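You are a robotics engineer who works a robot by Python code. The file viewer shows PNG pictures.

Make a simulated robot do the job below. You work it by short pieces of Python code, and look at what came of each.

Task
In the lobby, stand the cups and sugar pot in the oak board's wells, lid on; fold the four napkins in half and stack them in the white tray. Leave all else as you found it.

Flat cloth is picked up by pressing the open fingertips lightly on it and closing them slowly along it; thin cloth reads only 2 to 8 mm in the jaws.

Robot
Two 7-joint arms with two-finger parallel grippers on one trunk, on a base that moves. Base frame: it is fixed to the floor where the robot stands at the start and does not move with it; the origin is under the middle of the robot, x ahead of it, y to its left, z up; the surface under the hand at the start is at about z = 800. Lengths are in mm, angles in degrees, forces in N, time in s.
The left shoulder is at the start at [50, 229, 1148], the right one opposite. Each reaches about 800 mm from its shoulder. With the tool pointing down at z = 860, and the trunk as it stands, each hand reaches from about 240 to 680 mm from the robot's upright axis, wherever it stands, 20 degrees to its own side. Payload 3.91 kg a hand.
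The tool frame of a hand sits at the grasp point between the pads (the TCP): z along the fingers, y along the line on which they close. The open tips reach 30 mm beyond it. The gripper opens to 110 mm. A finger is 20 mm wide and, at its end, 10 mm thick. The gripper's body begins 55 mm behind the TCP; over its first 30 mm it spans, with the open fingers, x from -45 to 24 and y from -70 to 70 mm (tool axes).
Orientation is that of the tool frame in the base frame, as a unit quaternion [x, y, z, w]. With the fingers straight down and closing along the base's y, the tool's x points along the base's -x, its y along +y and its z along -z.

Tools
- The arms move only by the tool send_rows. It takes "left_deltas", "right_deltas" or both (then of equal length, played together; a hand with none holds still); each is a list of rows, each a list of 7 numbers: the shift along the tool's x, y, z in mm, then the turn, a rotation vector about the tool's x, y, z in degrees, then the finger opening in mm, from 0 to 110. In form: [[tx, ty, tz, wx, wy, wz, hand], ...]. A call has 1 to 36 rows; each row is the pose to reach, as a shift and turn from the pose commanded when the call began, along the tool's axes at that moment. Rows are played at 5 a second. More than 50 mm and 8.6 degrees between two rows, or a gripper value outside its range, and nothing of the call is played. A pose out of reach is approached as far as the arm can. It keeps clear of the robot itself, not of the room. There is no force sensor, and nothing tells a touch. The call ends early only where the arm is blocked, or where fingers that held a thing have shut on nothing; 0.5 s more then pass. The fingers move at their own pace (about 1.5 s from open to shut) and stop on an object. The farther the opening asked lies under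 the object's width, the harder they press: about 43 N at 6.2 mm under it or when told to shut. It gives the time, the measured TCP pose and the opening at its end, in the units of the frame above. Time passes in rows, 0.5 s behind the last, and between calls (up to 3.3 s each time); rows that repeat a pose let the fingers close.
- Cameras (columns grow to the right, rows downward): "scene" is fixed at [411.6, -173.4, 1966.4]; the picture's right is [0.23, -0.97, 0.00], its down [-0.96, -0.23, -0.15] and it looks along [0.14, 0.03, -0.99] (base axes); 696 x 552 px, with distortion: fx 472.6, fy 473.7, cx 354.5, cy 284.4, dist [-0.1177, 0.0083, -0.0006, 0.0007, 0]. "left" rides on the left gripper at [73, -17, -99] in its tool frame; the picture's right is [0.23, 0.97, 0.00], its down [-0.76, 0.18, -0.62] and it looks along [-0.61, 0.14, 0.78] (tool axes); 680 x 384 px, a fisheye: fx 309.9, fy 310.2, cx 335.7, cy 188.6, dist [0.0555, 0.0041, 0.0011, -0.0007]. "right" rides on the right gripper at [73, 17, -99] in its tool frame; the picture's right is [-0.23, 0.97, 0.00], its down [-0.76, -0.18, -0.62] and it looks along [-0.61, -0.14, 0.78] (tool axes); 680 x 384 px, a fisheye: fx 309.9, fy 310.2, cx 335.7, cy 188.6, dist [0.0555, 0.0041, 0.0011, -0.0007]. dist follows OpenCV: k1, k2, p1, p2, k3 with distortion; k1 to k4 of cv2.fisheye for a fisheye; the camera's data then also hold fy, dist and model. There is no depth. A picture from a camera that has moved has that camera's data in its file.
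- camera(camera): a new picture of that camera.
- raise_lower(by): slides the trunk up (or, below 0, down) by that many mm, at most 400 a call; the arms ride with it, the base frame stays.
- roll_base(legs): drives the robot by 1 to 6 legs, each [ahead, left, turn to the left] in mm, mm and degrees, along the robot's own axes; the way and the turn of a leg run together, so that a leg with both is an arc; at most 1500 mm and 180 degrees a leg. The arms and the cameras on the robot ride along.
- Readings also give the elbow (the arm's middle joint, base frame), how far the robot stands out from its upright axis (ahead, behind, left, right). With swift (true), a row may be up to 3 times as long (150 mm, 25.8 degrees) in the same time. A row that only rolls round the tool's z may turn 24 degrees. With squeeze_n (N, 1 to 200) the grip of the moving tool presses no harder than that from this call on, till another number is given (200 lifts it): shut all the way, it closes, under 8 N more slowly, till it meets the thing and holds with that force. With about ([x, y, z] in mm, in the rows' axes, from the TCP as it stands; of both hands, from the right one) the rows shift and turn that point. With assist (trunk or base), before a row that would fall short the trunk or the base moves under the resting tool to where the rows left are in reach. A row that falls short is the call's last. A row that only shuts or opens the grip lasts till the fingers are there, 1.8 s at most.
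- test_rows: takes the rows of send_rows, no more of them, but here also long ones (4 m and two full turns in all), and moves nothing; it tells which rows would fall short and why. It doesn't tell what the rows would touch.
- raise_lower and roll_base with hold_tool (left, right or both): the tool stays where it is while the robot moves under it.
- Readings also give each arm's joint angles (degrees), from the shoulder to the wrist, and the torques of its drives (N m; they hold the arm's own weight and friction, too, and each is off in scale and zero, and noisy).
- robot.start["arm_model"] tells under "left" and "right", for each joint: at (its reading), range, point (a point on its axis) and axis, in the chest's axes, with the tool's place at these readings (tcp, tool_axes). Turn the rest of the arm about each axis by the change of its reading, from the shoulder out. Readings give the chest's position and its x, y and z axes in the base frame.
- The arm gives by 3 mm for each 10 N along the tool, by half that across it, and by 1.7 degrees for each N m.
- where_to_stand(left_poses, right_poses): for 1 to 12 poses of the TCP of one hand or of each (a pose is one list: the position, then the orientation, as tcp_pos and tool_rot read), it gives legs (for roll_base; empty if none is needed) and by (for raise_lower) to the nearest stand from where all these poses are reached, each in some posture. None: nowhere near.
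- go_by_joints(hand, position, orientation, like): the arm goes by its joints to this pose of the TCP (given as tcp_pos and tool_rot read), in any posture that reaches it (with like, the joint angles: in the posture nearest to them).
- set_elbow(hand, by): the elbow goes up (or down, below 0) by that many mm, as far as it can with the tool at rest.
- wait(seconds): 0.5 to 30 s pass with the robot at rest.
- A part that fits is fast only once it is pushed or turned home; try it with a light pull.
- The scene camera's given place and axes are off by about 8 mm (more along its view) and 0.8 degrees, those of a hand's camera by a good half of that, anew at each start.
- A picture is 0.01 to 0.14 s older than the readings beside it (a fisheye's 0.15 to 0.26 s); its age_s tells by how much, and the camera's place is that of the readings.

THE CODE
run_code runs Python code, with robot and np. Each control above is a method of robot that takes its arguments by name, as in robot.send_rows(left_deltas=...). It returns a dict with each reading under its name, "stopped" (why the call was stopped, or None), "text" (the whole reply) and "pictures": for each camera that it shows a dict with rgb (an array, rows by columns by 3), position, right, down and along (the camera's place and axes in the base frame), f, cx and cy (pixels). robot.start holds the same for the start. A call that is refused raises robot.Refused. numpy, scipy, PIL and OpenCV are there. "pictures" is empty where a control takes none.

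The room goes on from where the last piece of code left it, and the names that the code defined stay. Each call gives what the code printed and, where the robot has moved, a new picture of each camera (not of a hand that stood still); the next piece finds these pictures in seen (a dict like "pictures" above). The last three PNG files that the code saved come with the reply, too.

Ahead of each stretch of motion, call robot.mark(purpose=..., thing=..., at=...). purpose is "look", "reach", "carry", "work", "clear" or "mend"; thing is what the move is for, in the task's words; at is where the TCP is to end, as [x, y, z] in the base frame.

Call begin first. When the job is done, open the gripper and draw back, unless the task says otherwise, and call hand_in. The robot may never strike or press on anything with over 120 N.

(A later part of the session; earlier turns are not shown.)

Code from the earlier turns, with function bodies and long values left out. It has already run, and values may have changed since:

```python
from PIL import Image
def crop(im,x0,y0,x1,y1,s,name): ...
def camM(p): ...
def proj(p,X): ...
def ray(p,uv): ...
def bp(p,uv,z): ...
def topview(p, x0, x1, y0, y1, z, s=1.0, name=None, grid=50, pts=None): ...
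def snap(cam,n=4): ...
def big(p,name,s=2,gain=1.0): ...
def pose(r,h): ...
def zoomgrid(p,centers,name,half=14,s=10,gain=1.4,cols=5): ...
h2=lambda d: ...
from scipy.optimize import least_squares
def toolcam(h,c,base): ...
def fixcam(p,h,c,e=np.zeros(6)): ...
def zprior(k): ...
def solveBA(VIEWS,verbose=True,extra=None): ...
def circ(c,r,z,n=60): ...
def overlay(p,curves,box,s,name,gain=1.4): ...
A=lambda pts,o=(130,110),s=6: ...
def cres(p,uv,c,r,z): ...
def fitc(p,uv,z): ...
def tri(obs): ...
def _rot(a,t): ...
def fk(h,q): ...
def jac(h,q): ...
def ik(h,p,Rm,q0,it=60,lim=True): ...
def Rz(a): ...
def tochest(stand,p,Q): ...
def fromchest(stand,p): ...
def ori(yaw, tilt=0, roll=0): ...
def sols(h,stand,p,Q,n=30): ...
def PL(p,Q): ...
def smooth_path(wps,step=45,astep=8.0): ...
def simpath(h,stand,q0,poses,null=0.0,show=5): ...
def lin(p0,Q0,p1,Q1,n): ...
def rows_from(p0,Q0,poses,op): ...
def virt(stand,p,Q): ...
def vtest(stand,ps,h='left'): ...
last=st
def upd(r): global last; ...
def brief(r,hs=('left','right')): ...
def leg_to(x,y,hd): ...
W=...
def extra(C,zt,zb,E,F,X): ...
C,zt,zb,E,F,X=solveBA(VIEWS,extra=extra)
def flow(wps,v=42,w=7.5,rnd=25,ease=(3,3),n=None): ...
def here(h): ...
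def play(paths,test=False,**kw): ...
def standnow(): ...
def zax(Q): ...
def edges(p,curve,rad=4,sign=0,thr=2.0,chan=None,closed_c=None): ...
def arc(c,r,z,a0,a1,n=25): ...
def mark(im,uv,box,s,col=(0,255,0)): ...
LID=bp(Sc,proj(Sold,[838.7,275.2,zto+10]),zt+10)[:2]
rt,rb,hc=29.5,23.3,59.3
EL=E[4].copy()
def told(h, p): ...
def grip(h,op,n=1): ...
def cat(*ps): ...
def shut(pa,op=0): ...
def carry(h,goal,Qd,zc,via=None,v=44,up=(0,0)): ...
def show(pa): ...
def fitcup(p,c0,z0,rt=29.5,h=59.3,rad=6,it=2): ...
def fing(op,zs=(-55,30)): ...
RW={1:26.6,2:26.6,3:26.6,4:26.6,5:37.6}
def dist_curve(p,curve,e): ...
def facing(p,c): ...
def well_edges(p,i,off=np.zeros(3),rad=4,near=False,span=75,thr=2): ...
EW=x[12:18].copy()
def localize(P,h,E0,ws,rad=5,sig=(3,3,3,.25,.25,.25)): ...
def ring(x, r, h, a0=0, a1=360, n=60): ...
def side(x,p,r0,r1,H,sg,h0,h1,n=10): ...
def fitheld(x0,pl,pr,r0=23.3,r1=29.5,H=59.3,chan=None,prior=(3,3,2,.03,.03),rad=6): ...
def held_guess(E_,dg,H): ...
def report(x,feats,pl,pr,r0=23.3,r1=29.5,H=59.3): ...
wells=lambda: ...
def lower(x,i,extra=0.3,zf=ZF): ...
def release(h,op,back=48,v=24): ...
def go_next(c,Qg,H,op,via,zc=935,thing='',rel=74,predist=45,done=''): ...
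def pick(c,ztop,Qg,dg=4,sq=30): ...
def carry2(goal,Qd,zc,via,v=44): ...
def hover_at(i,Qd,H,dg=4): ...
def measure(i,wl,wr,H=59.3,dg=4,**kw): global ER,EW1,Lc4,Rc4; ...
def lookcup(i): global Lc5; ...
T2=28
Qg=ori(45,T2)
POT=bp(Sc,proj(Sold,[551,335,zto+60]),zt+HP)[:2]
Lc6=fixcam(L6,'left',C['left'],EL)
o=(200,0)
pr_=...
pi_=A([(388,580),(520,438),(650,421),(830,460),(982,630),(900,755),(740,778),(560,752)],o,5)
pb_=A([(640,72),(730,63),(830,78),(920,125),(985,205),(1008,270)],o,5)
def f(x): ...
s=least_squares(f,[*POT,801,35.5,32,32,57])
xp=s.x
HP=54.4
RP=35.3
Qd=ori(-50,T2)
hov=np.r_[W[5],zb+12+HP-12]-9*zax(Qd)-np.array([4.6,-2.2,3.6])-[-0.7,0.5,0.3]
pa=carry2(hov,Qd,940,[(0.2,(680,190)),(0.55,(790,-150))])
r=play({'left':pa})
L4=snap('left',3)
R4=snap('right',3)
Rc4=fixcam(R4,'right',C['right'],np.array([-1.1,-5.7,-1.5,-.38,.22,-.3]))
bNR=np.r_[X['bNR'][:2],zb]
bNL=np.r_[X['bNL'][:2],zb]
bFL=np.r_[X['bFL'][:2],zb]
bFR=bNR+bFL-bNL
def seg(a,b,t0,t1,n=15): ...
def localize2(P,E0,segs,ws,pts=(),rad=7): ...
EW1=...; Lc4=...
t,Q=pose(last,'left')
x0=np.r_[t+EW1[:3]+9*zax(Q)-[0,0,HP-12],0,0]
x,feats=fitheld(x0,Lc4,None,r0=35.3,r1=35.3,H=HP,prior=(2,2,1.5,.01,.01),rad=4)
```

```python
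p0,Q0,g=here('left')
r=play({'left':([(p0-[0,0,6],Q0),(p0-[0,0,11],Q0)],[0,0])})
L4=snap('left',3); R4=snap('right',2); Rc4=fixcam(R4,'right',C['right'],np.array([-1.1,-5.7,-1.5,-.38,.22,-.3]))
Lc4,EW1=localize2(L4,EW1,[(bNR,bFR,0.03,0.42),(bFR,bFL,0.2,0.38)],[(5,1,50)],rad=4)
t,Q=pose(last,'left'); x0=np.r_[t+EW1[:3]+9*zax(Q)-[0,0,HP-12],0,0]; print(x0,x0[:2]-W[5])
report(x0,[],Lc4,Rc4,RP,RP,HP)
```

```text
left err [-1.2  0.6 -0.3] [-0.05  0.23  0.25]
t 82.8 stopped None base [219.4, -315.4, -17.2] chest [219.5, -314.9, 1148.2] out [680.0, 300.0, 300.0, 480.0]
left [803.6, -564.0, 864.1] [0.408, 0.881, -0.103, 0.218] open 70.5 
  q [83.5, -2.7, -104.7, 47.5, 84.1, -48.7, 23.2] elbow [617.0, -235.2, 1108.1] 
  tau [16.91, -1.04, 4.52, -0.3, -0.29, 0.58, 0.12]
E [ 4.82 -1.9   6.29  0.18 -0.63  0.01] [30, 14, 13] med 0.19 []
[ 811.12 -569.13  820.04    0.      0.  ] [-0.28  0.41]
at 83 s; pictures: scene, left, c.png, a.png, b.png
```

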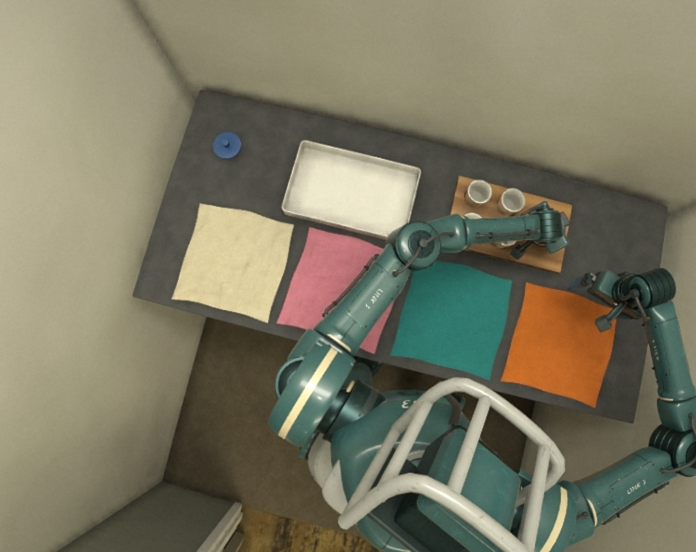

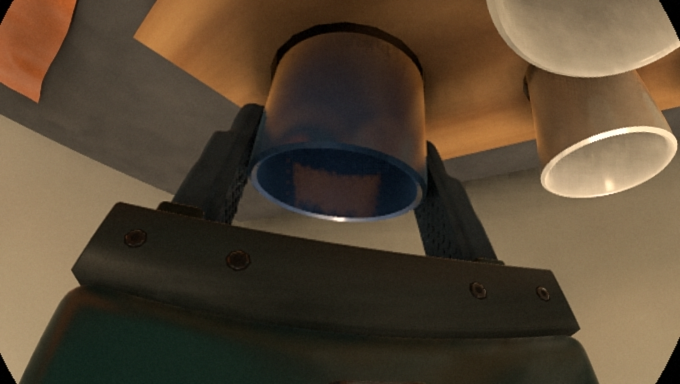

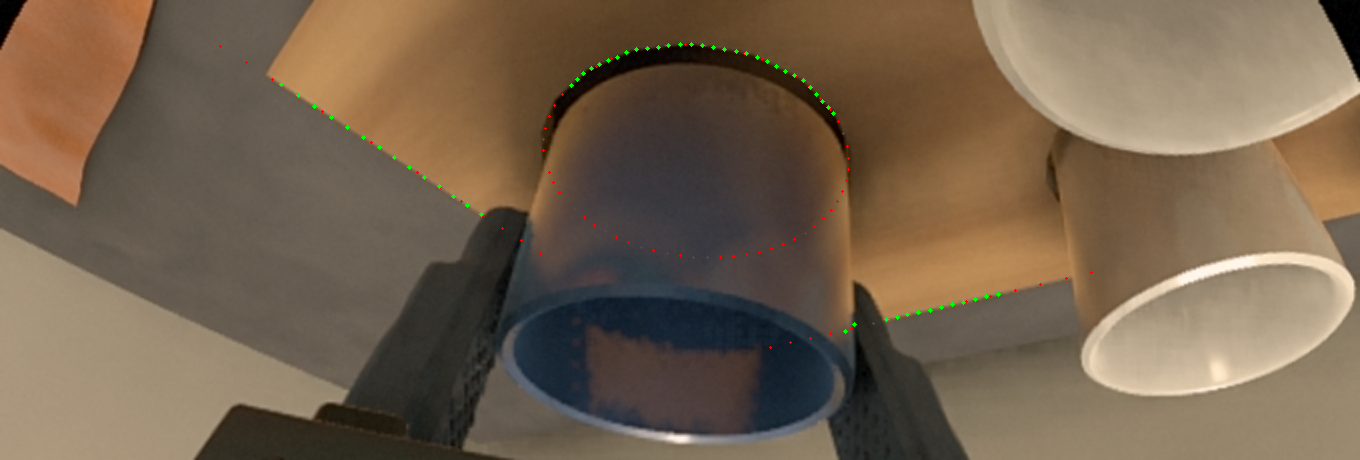

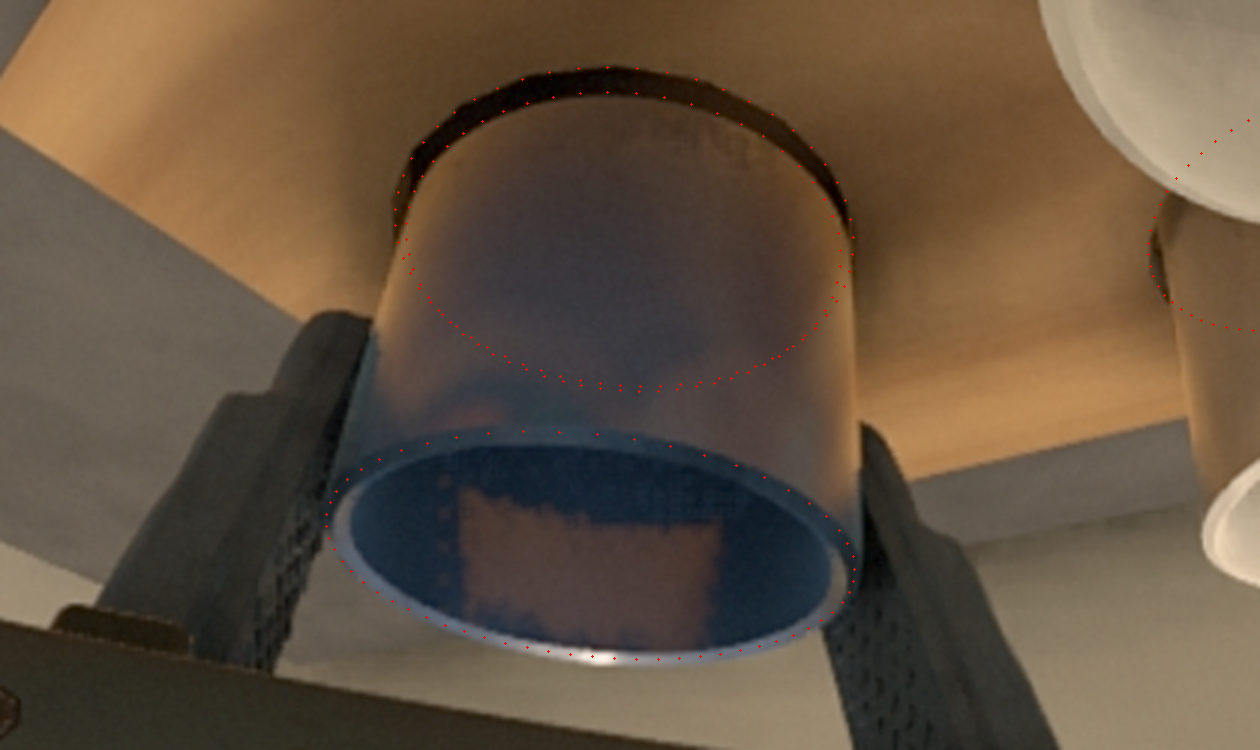

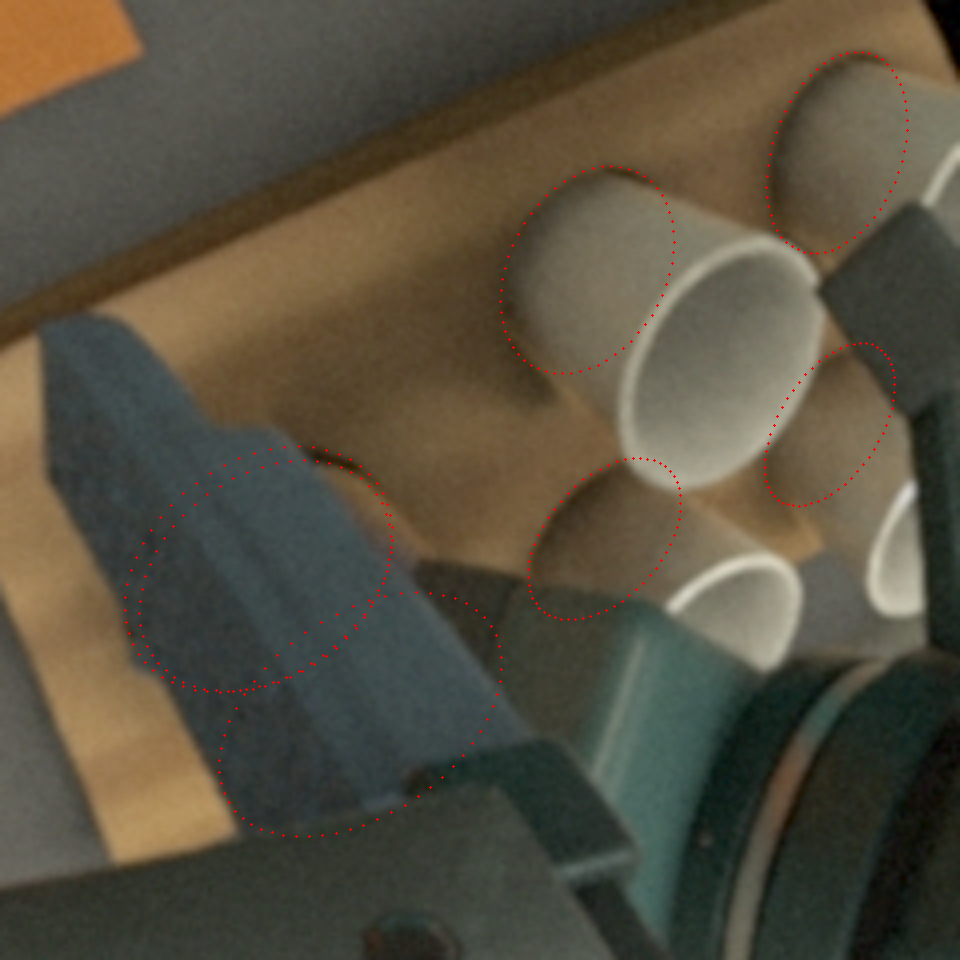

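```python
p0,Q0,g=here('left'); d=np.array([-0.5,-0.3,0])
r=play({'left':([(p0+d-[0,0,z],Q0) for z in(4,9,13)],[0,0,0])})
L4=snap('left',3); R4=snap('right',2); Rc4=fixcam(R4,'right',C['right'],np.array([-1.1,-5.7,-1.5,-.38,.22,-.3]))
Lc4,EW2=localize2(L4,EW1,[(bNR,bFR,0.03,0.3),(bFR,bFL,0.22,0.36)],[(5,1,50)],rad=4)
t,Q=pose(last,'left'); x0=np.r_[t+EW2[:3]+9*zax(Q)-[0,0,HP-12],0,0]; print(x0,x0[:2]-W[5])
report(x0,[],Lc4,None,RP,RP,HP)
```

```text
left err [-0.4  0.8  1.6] [-0.16  0.25  0.18]
t 83.7 stopped None base [219.4, -315.4, -17.2] chest [219.1, -314.7, 1148.3] out [680.0, 300.0, 300.0, 480.0]
left [803.9, -564.1, 853.0] [0.408, 0.88, -0.104, 0.218] open 70.5 
  q [82.0, -3.3, -104.6, 45.9, 83.7, -47.8, 22.4] elbow [615.0, -237.0, 1099.9] 
  tau [14.22, -1.01, 3.71, -0.56, -0.09, 0.29, -0.03]
E [ 4.5  -2.17  4.31  0.2  -0.72  0.07] [20, 15, 12] med 0.25 []
[ 811.09 -569.52  806.96    0.      0.  ] [-0.31  0.02]
at 84 s; pictures: scene, left, c.png, a.png
```

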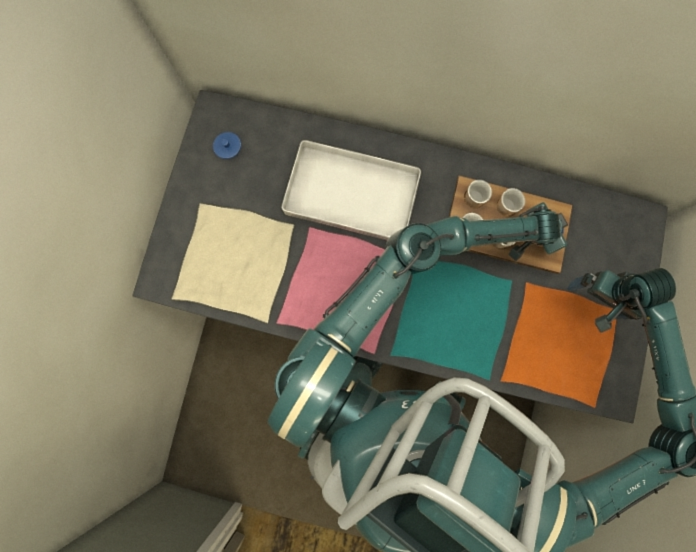

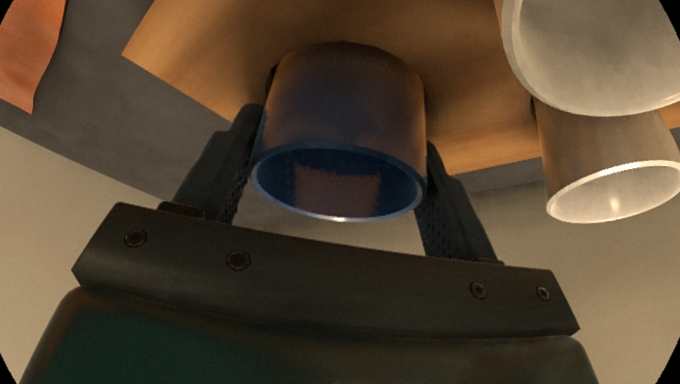

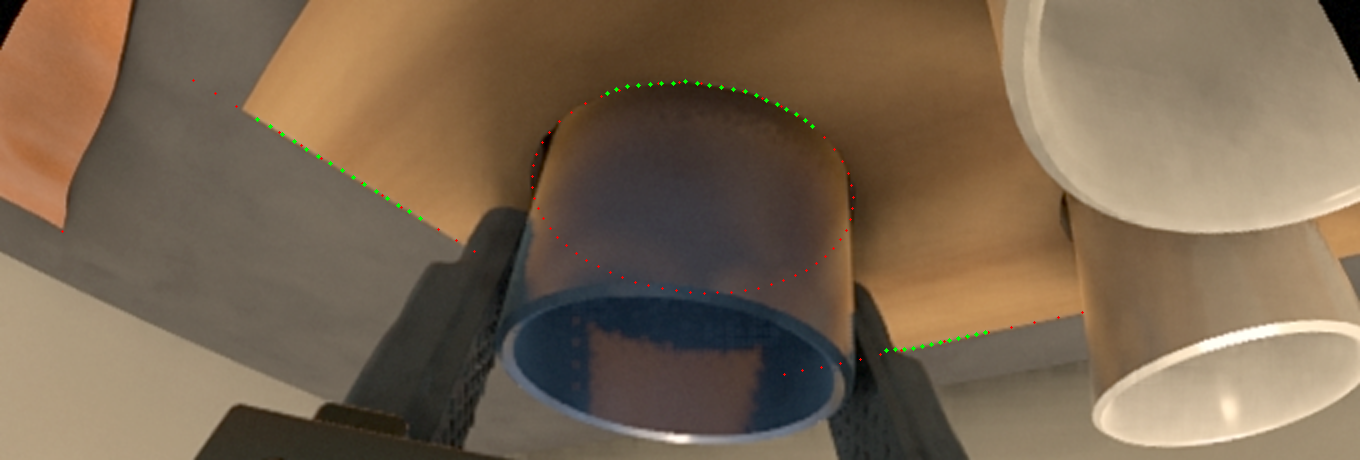

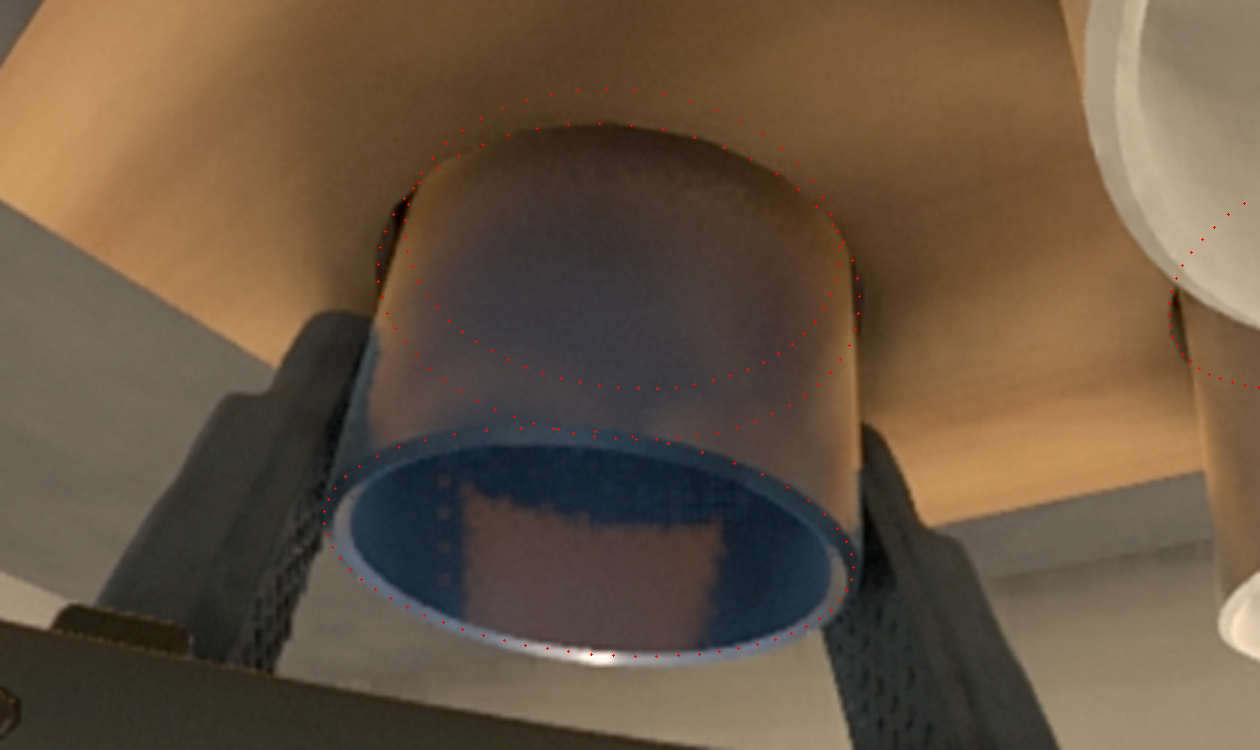

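```python
EPOT=np.array([4.8,-2.2,6.0,.18,-.62,0])
T3=22; Qg=ori(36,T3)
r=go_next(LID,Qg,23,40,[(0.15,(815,-380)),(0.55,(830,-100))],thing='lid',done='sugar pot',rel=86,zc=930,predist=23.5+35)
L6=snap('left',3); Lc6=fixcam(L6,'left',C['left'],EL)
overlay(Lc6,[circ(LID,36.5,zt+10),circ(LID,8,zt+29,20),circ(LID,7.5,zt+10,20)],(240,0,440,170),6,'a.png',gain=1.8);
```

```text
left err [-1.   1.   0.3] [-0.12 -0.05 -0.02]
t 84.3 stopped None base [219.4, -315.4, -17.2] chest [219.4, -314.8, 1148.2] out [680.0, 300.0, 300.0, 480.0]
left [803.3, -563.9, 851.7] [0.41, 0.879, -0.103, 0.22] open 86.4 
  q [82.0, -3.2, -104.7, 46.1, 83.5, -47.6, 22.3] elbow [615.0, -237.0, 1099.9] 
  tau [15.66, -1.15, 4.39, -0.63, -0.06, 0.32, 0.0]
left err [-0.1  1.4  0.6] [-0.19 -0.11 -0.1 ]
t 89.4 stopped None base [219.4, -315.4, -17.2] chest [219.3, -315.0, 1150.1] out [560.0, 300.0, 760.0, 480.0]
left [818.5, 257.8, 874.9] [-0.303, 0.934, 0.057, 0.182] open 40.5 
  q [94.3, 83.0, -116.5, 61.1, 88.4, -52.2, 35.7] elbow [480.1, 163.8, 1145.1] 
  tau [6.92, -0.31, 4.93, -0.98, -0.27, 0.24, 0.03]
at 89 s; pictures: scene, left, a.png
```

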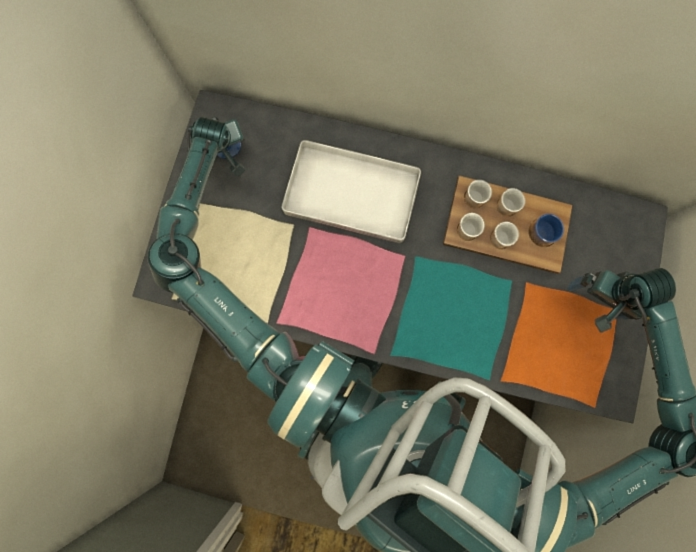

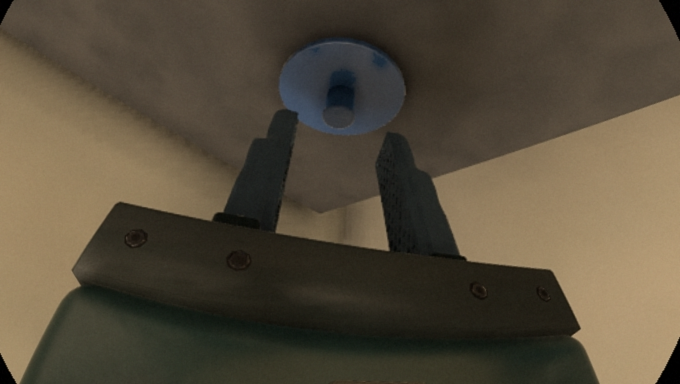

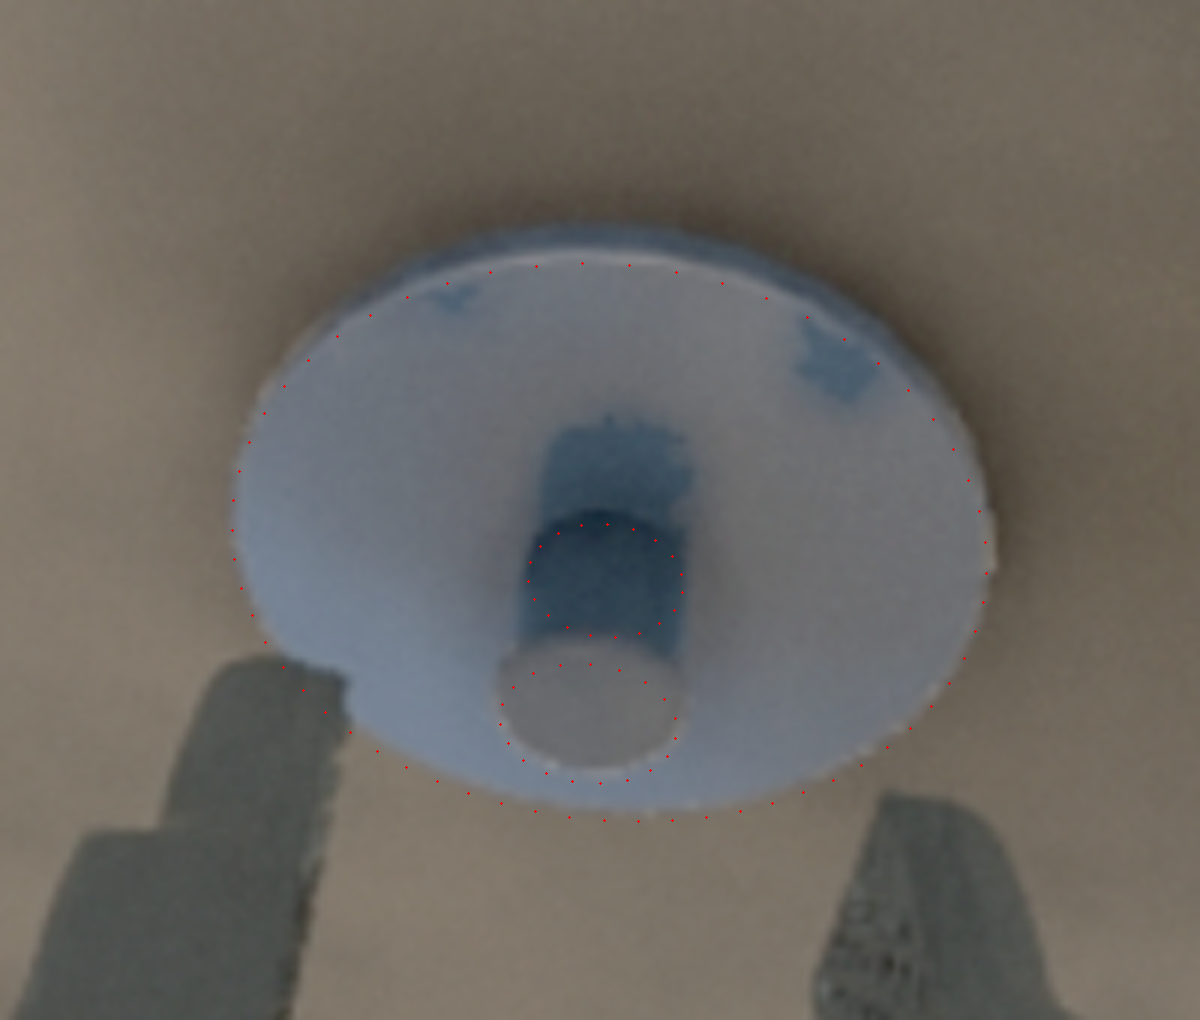

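```python
o=(240,0)
l1=A([(236,520),(300,365),(420,283),(590,247),(760,283),(900,370),(997,540),(930,705),(800,787),(640,814),(450,785)],o,6)
l2=A([(497,700),(590,635),(688,712),(595,773)],o,6); l3=A([(600,510),(535,545),(680,560)],o,6); l4=A([(590,222),(450,250),(760,252)],o,6)
def f(x):
    c=x[:2]
    return np.r_[dist_curve(Lc6,circ(c,x[3],x[2]),l1),dist_curve(Lc6,circ(c,x[4],x[2]+x[5]),l2),dist_curve(Lc6,circ(c,x[6],x[2]),l3),dist_curve(Lc6,circ(c,x[3],x[2]-x[7]),l4),(x[3]-36.4)/.3,(c-LID)/2]
s=least_squares(f,[*LID,809,36.5,8.5,19,7.5,3.5]); xl=s.x; print(xl,s.fun.round(1))
RL=xl[3]
# pot rim in the scene camera
S2=snap('scene',3); Sc2=fixcam(S2,'scene',C['scene'])
e=edges(Sc2,circ(W[5],35.6,860.5),2,0,chan=(1,0,-1)); print('pot rim',fitc(Sc2,e,860.5),W[5])
overlay(Sc2,[circ(W[5],35.6,860.5)]+[circ(W[i],rt,865.5) for i in (1,2,3,4)],(440,170,580,280),8,'a.png')
r=pick(xl[:2],xl[2]+13.5,Qg,dg=-23.5,sq=30)
L7=snap('left',2); overlay(fixcam(L7,'left',C['left'],EL),[circ(xl[:2],RL,xl[2])],(240,20,440,190),6,'b.png',gain=1.8);
```

```text
[836.29 272.04 809.79  36.5    8.81  17.7    7.57   4.32] [-0.4 -0.5 -0.1  0.8 -0.1 -0.4  1.  -0.1 -0.2 -0.2  1.  -0.1  0.4 -0.4  0.4  0.6  0.2 -0.7  0.3 -0.6  0.3  0.3 -0.5 -0.3]
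pot rim [ 810.64 -568.14   35.97] [ 811.4  -569.54]
left err [-0.2  1.   0.7] [-0.06 -0.21  0.06]
t 91.4 stopped None base [219.4, -315.4, -17.2] chest [219.4, -315.0, 1150.1] out [560.0, 300.0, 770.0, 480.0]
left [827.5, 264.1, 842.3] [-0.304, 0.933, 0.058, 0.183] open 16.5 
  q [86.8, 77.9, -117.3, 53.2, 96.4, -46.1, 31.8] elbow [503.0, 150.0, 1135.8] 
  tau [7.79, 0.92, 4.42, -1.93, -0.05, 0.25, 0.03]
at 91 s; pictures: scene, left, a.png, b.png
```

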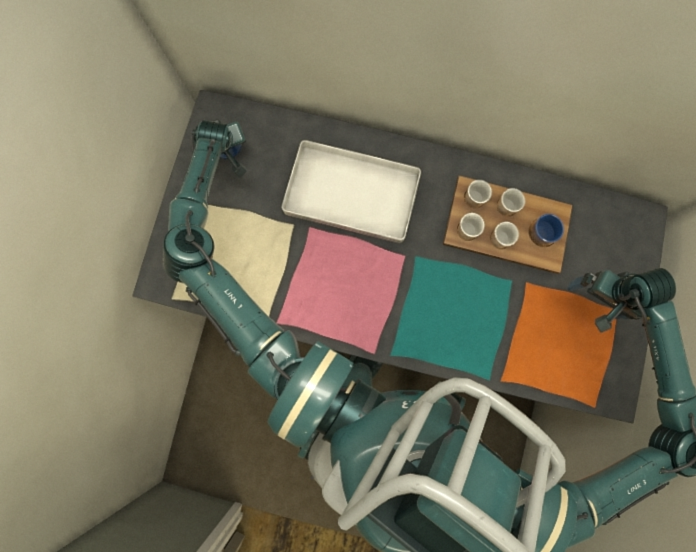

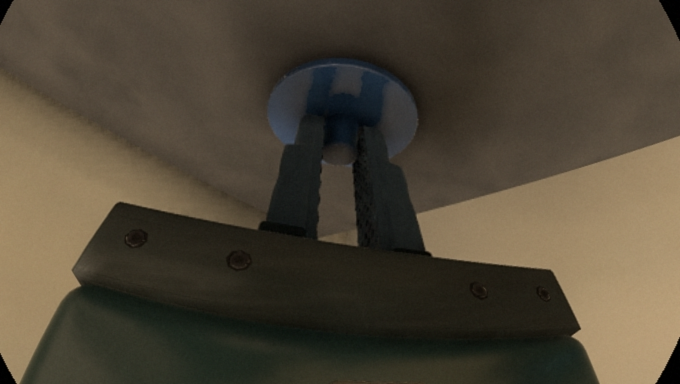

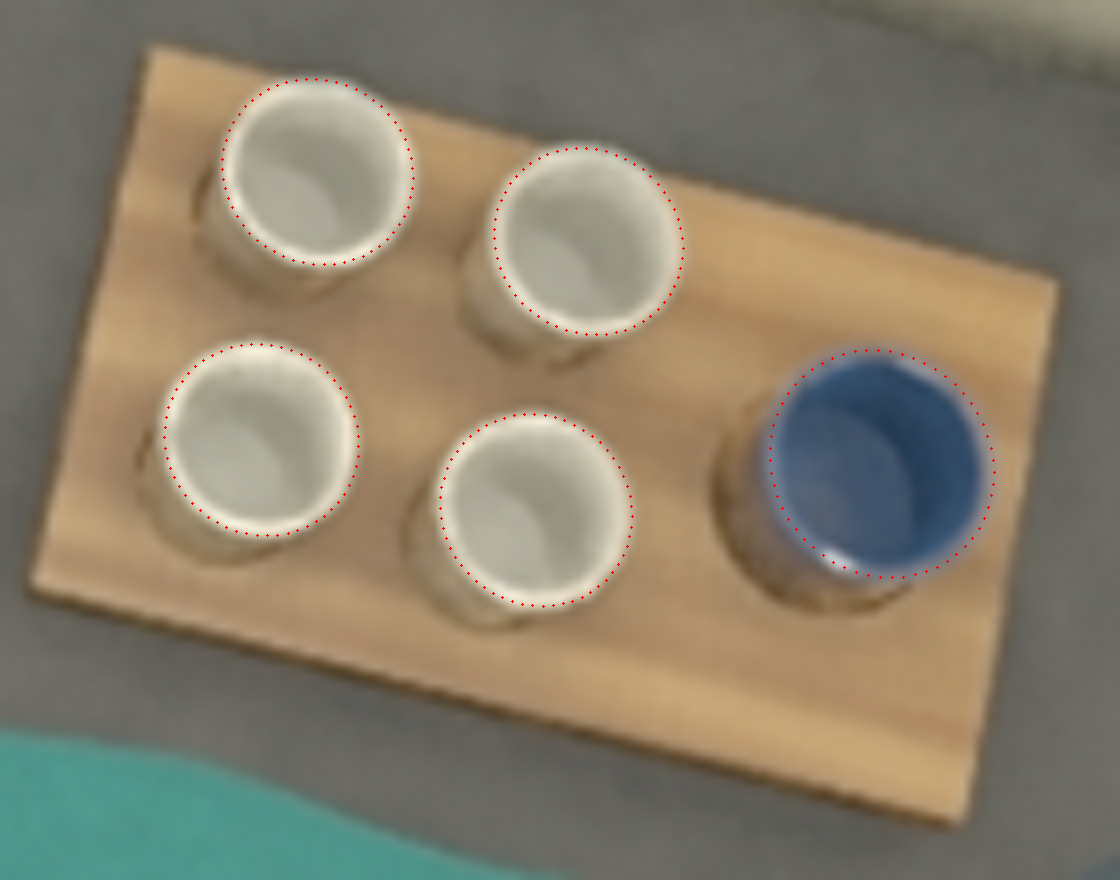

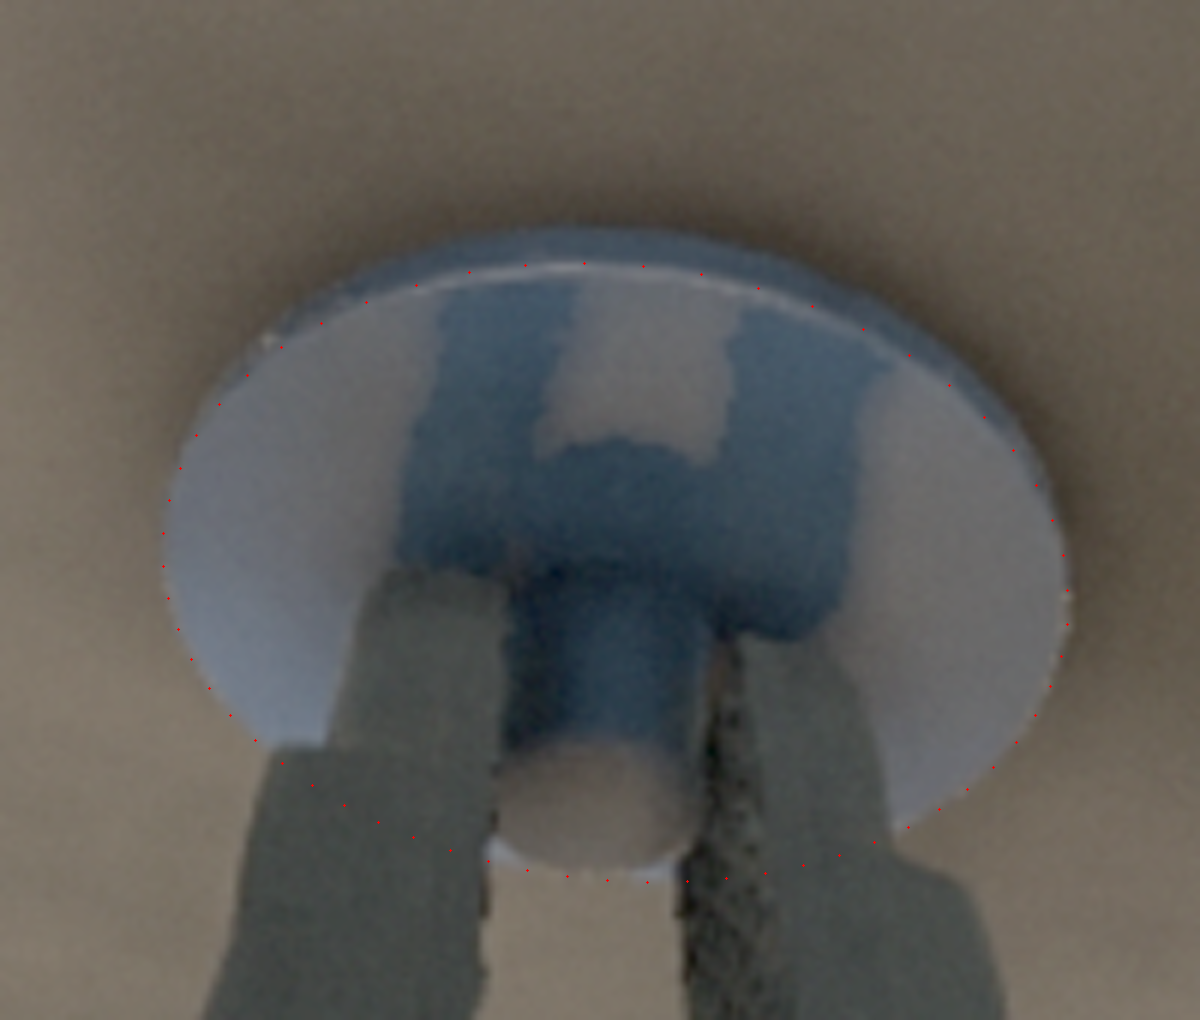

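```python
t,Q=pose(last,'left'); lid_in_tool=Q.inv().apply(np.r_[xl[:3]]-(t+EL[:3])); print(lid_in_tool)
POTW=np.array([811.0,-568.7]); ZR=860.5
Qd=ori(-50,T3); hov=np.r_[POTW,ZR+10+10]-Qd.apply(lid_in_tool)-EPOT[:3]-[-1.1,0.6,0]
robot.mark(purpose='carry',thing='lid',at=[float(v) for v in hov-[0,0,16]])
pa=carry2(hov,Qd,938,[(0.45,(830,-100)),(0.8,(815,-380))]); print(len(pa[0]))
r=play({'left':pa})
L4=snap('left',3); R4=snap('right',2); Rc4=fixcam(R4,'right',C['right'],np.array([-1.1,-5.7,-1.5,-.38,.22,-.3]))
Lc4,EW1=localize2(L4,EPOT,[(bNR,bFR,0.03,0.3),(bFR,bFL,0.25,0.36)],[(5,1,50)],rad=6)
t,Q=pose(last,'left'); lc=t+EW1[:3]+Q.apply(lid_in_tool); print(lc,lc[:2]-POTW)
overlay(Lc4,[circ(lc,RL,lc[2]),circ(POTW,35.5,ZR),circ(W[5],RW[5],zb)],(220,0,460,190),5,'a.png',gain=1.8);
```

```text
[ 4.89  0.3  36.14]
26
left err [-1.3  1.1  0.3] [-0.21 -0.3   0.08]
t 97.1 stopped None base [219.4, -315.4, -17.2] chest [219.3, -315.0, 1146.9] out [660.0, 300.0, 300.0, 480.0]
left [800.0, -559.3, 910.1] [0.414, 0.889, -0.081, 0.176] open 16.5 
  q [88.5, -3.7, -102.4, 46.0, 90.2, -59.0, 19.1] elbow [616.9, -241.0, 1134.8] 
  tau [16.36, -0.25, 4.47, -0.94, -0.08, 0.33, 0.01]
E [ 4.45 -3.    4.38  0.18 -0.62  0.05] [12, 15, 15] med 0.19 []
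[ 810.66 -569.12  879.2 ] [-0.34 -0.42]
at 97 s; pictures: scene, left, c.png, a.png
```

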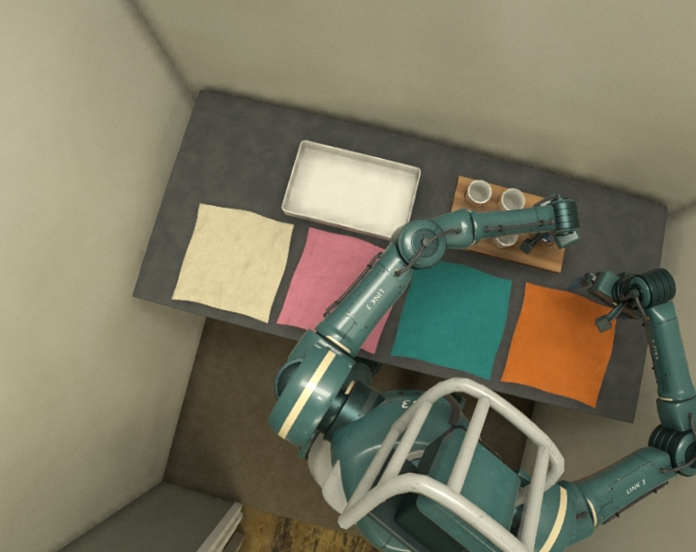

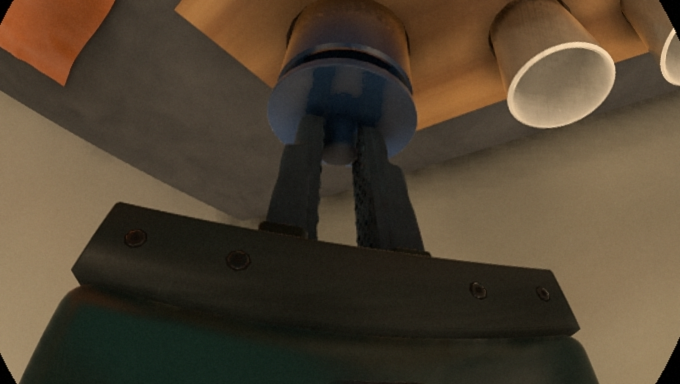

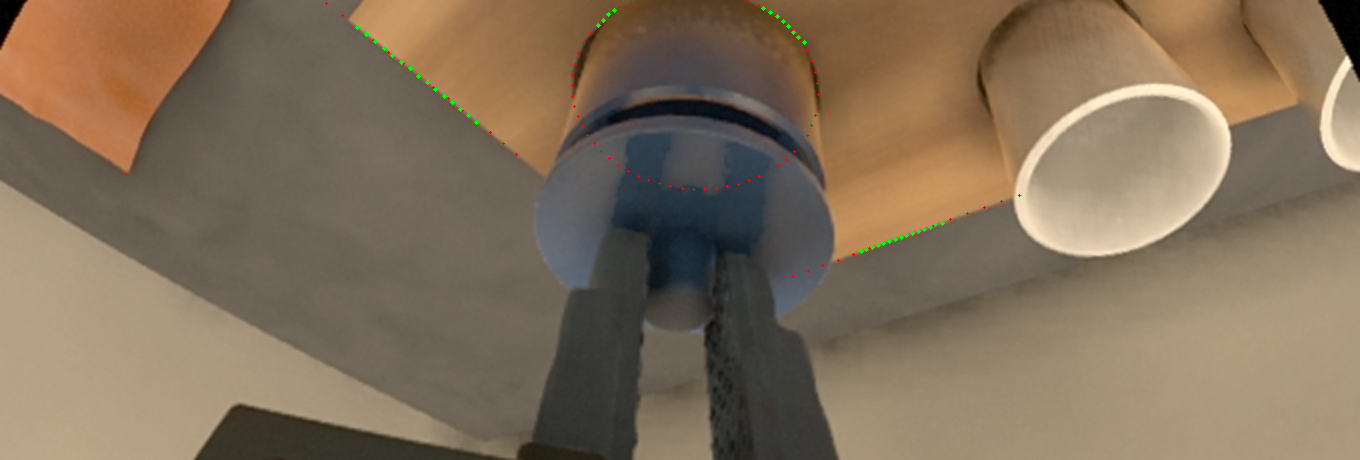

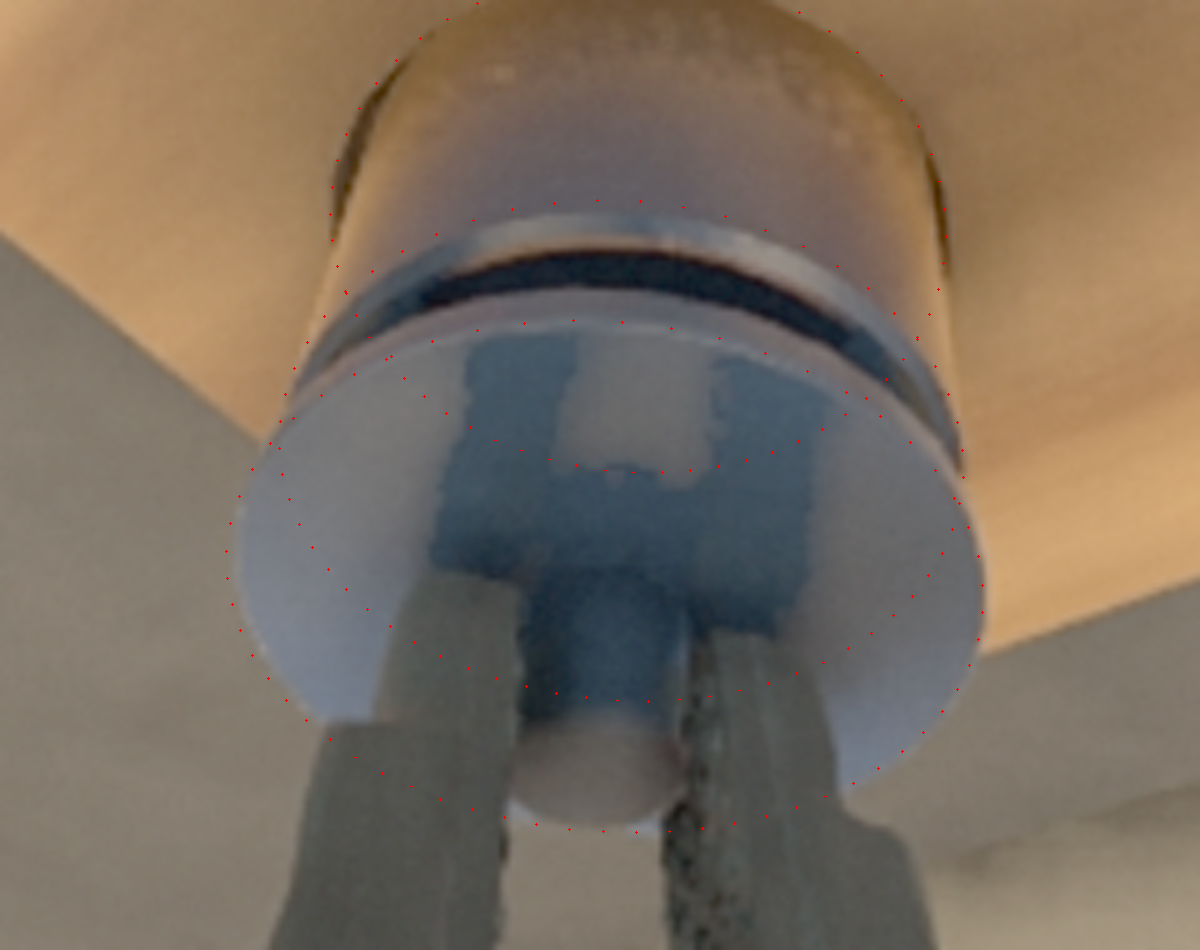

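```python
p0,Q0,g=here('left'); d=0.6*np.array([.643,-.766,0])
r=play({'left':([(p0+d-[0,0,z],Q0) for z in(4,8,12,15,17.5)],[0]*5)})
L4=snap('left',3)
Lc4,EW2=localize2(L4,EW1,[(bNR,bFR,0.03,0.3),(bFR,bFL,0.25,0.36)],[(5,1,50)],rad=4)
t,Q=pose(last,'left'); lc=t+EW2[:3]+Q.apply(lid_in_tool); print(lc,lc[:2]-POTW)
overlay(Lc4,[],(220,0,460,190),5,'a.png',gain=1.8);
```

```text
left err [-1.1  0.7  4.3] [-0.46 -0.06  0.01]
t 98.3 stopped None base [219.4, -315.4, -17.2] chest [218.8, -314.8, 1147.0] out [660.0, 300.0, 300.0, 480.0]
left [800.6, -560.2, 896.6] [0.414, 0.889, -0.084, 0.175] open 16.5 
  q [86.8, -4.4, -102.3, 44.2, 89.6, -57.8, 18.3] elbow [615.0, -244.0, 1125.1] 
  tau [12.63, 0.18, 3.16, -0.35, -0.09, 0.04, 0.02]
E [ 4.21 -2.32  4.54  0.16 -0.84  0.12] [29, 15, 15] med 0.27 []
[ 810.86 -569.51  865.86] [-0.14 -0.81]
at 98 s; pictures: scene, left, c.png, a.png
```

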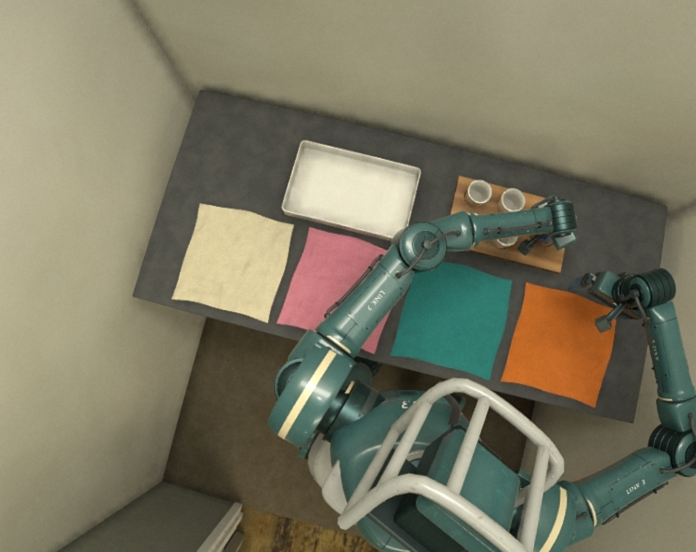

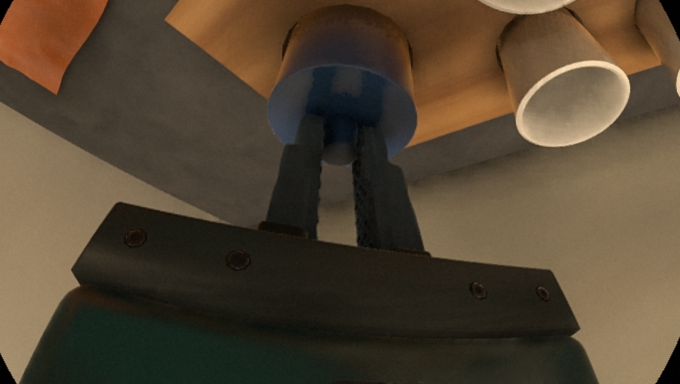

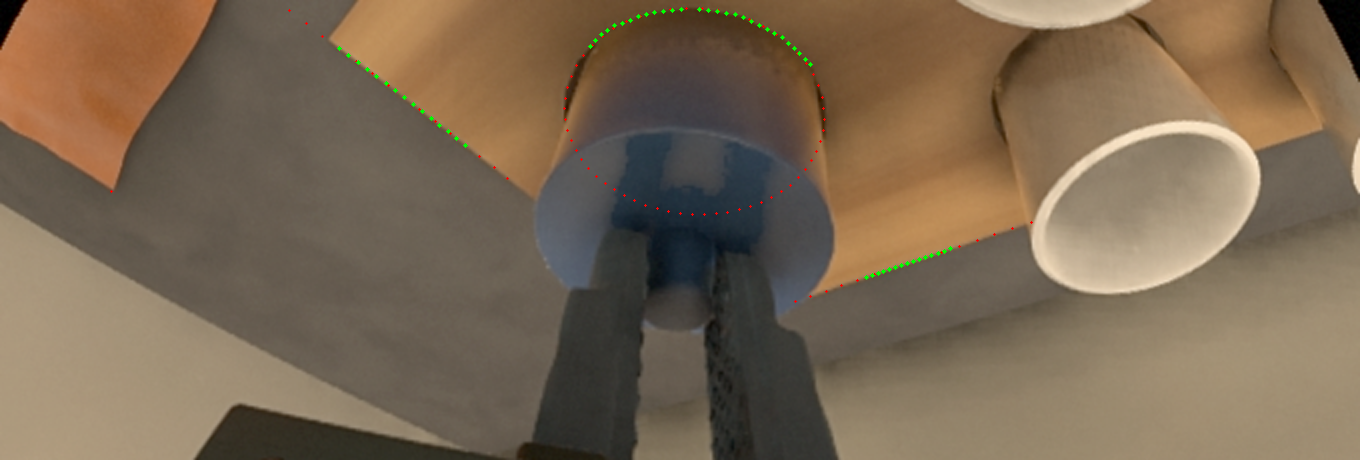

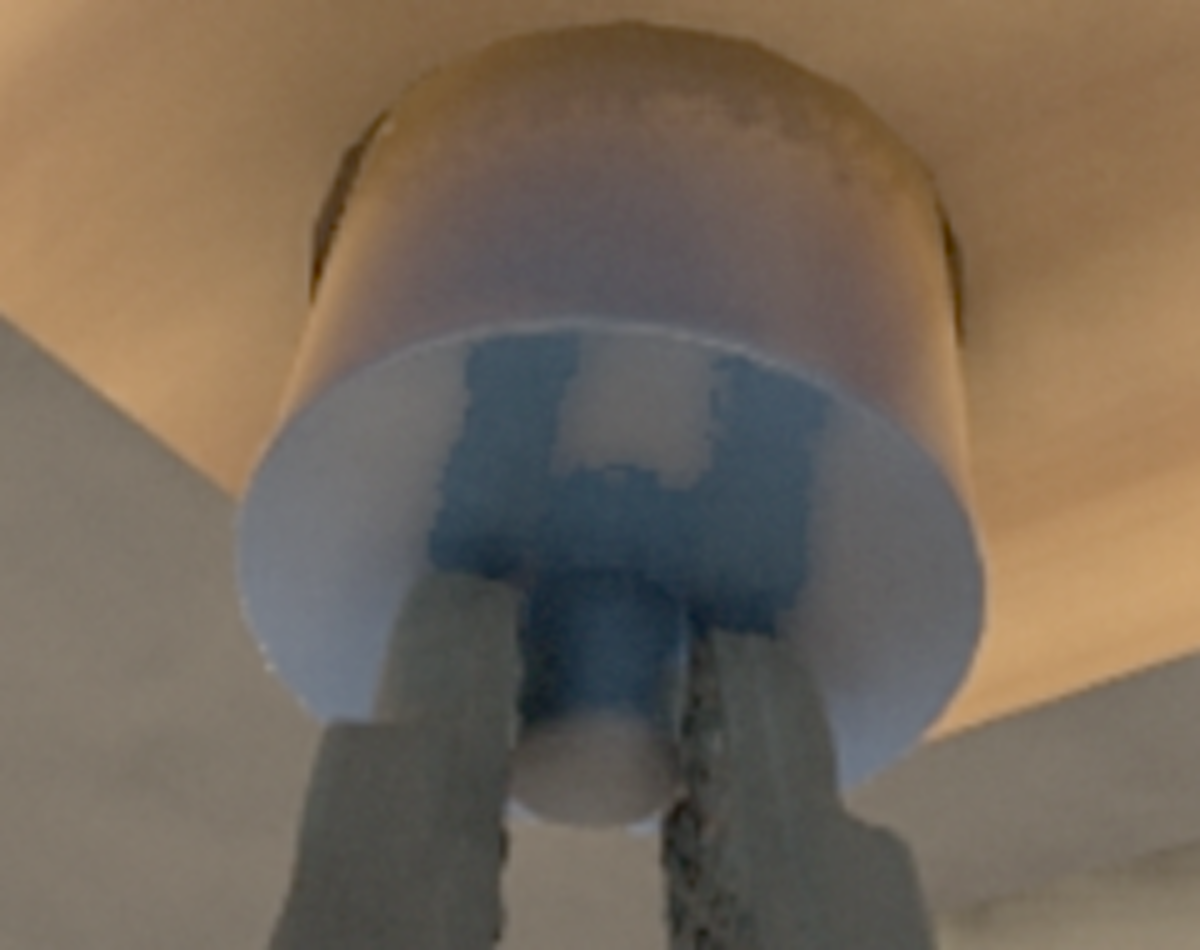

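```python
p0,Q0,g=here('left'); PL0=p0.copy()
robot.mark(purpose='work',thing='lid',at=[float(v) for v in p0])
r=play({'left':([(p0-[0,0,z],Q0) for z in(3,6,8.5)],[0]*3)},squeeze_n=200)
L4=snap('left',2)
Lc4,EW2=localize2(L4,EW2,[(bNR,bFR,0.03,0.3),(bFR,bFL,0.25,0.36)],[(5,1,50)],rad=6)
t,Q=pose(last,'left'); lc=t+EW2[:3]+Q.apply(lid_in_tool); print(lc,lc[:2]-POTW)
overlay(Lc4,[],(220,0,460,190),5,'a.png',gain=1.8);
```

```text
left err [-0.9  0.9 12.4] [-0.93 -0.73  0.11]
t 99.1 stopped None base [219.3, -315.4, -17.2] chest [217.6, -314.2, 1147.1] out [660.0, 300.0, 300.0, 480.0]
left [800.8, -560.0, 896.2] [0.413, 0.888, -0.085, 0.182] open 16.5 
  q [86.6, -4.2, -102.3, 44.6, 88.9, -57.1, 18.8] elbow [615.9, -243.0, 1124.0] 
  tau [5.78, 0.52, 0.14, 0.43, 0.06, -0.63, 0.01]
E [ 4.37 -2.44  3.77  0.1  -0.78  0.37] [23, 15, 15] med 0.26 []
[ 811.65 -569.71  864.83] [ 0.65 -1.01]
at 99 s; pictures: scene, c.png, a.png
```

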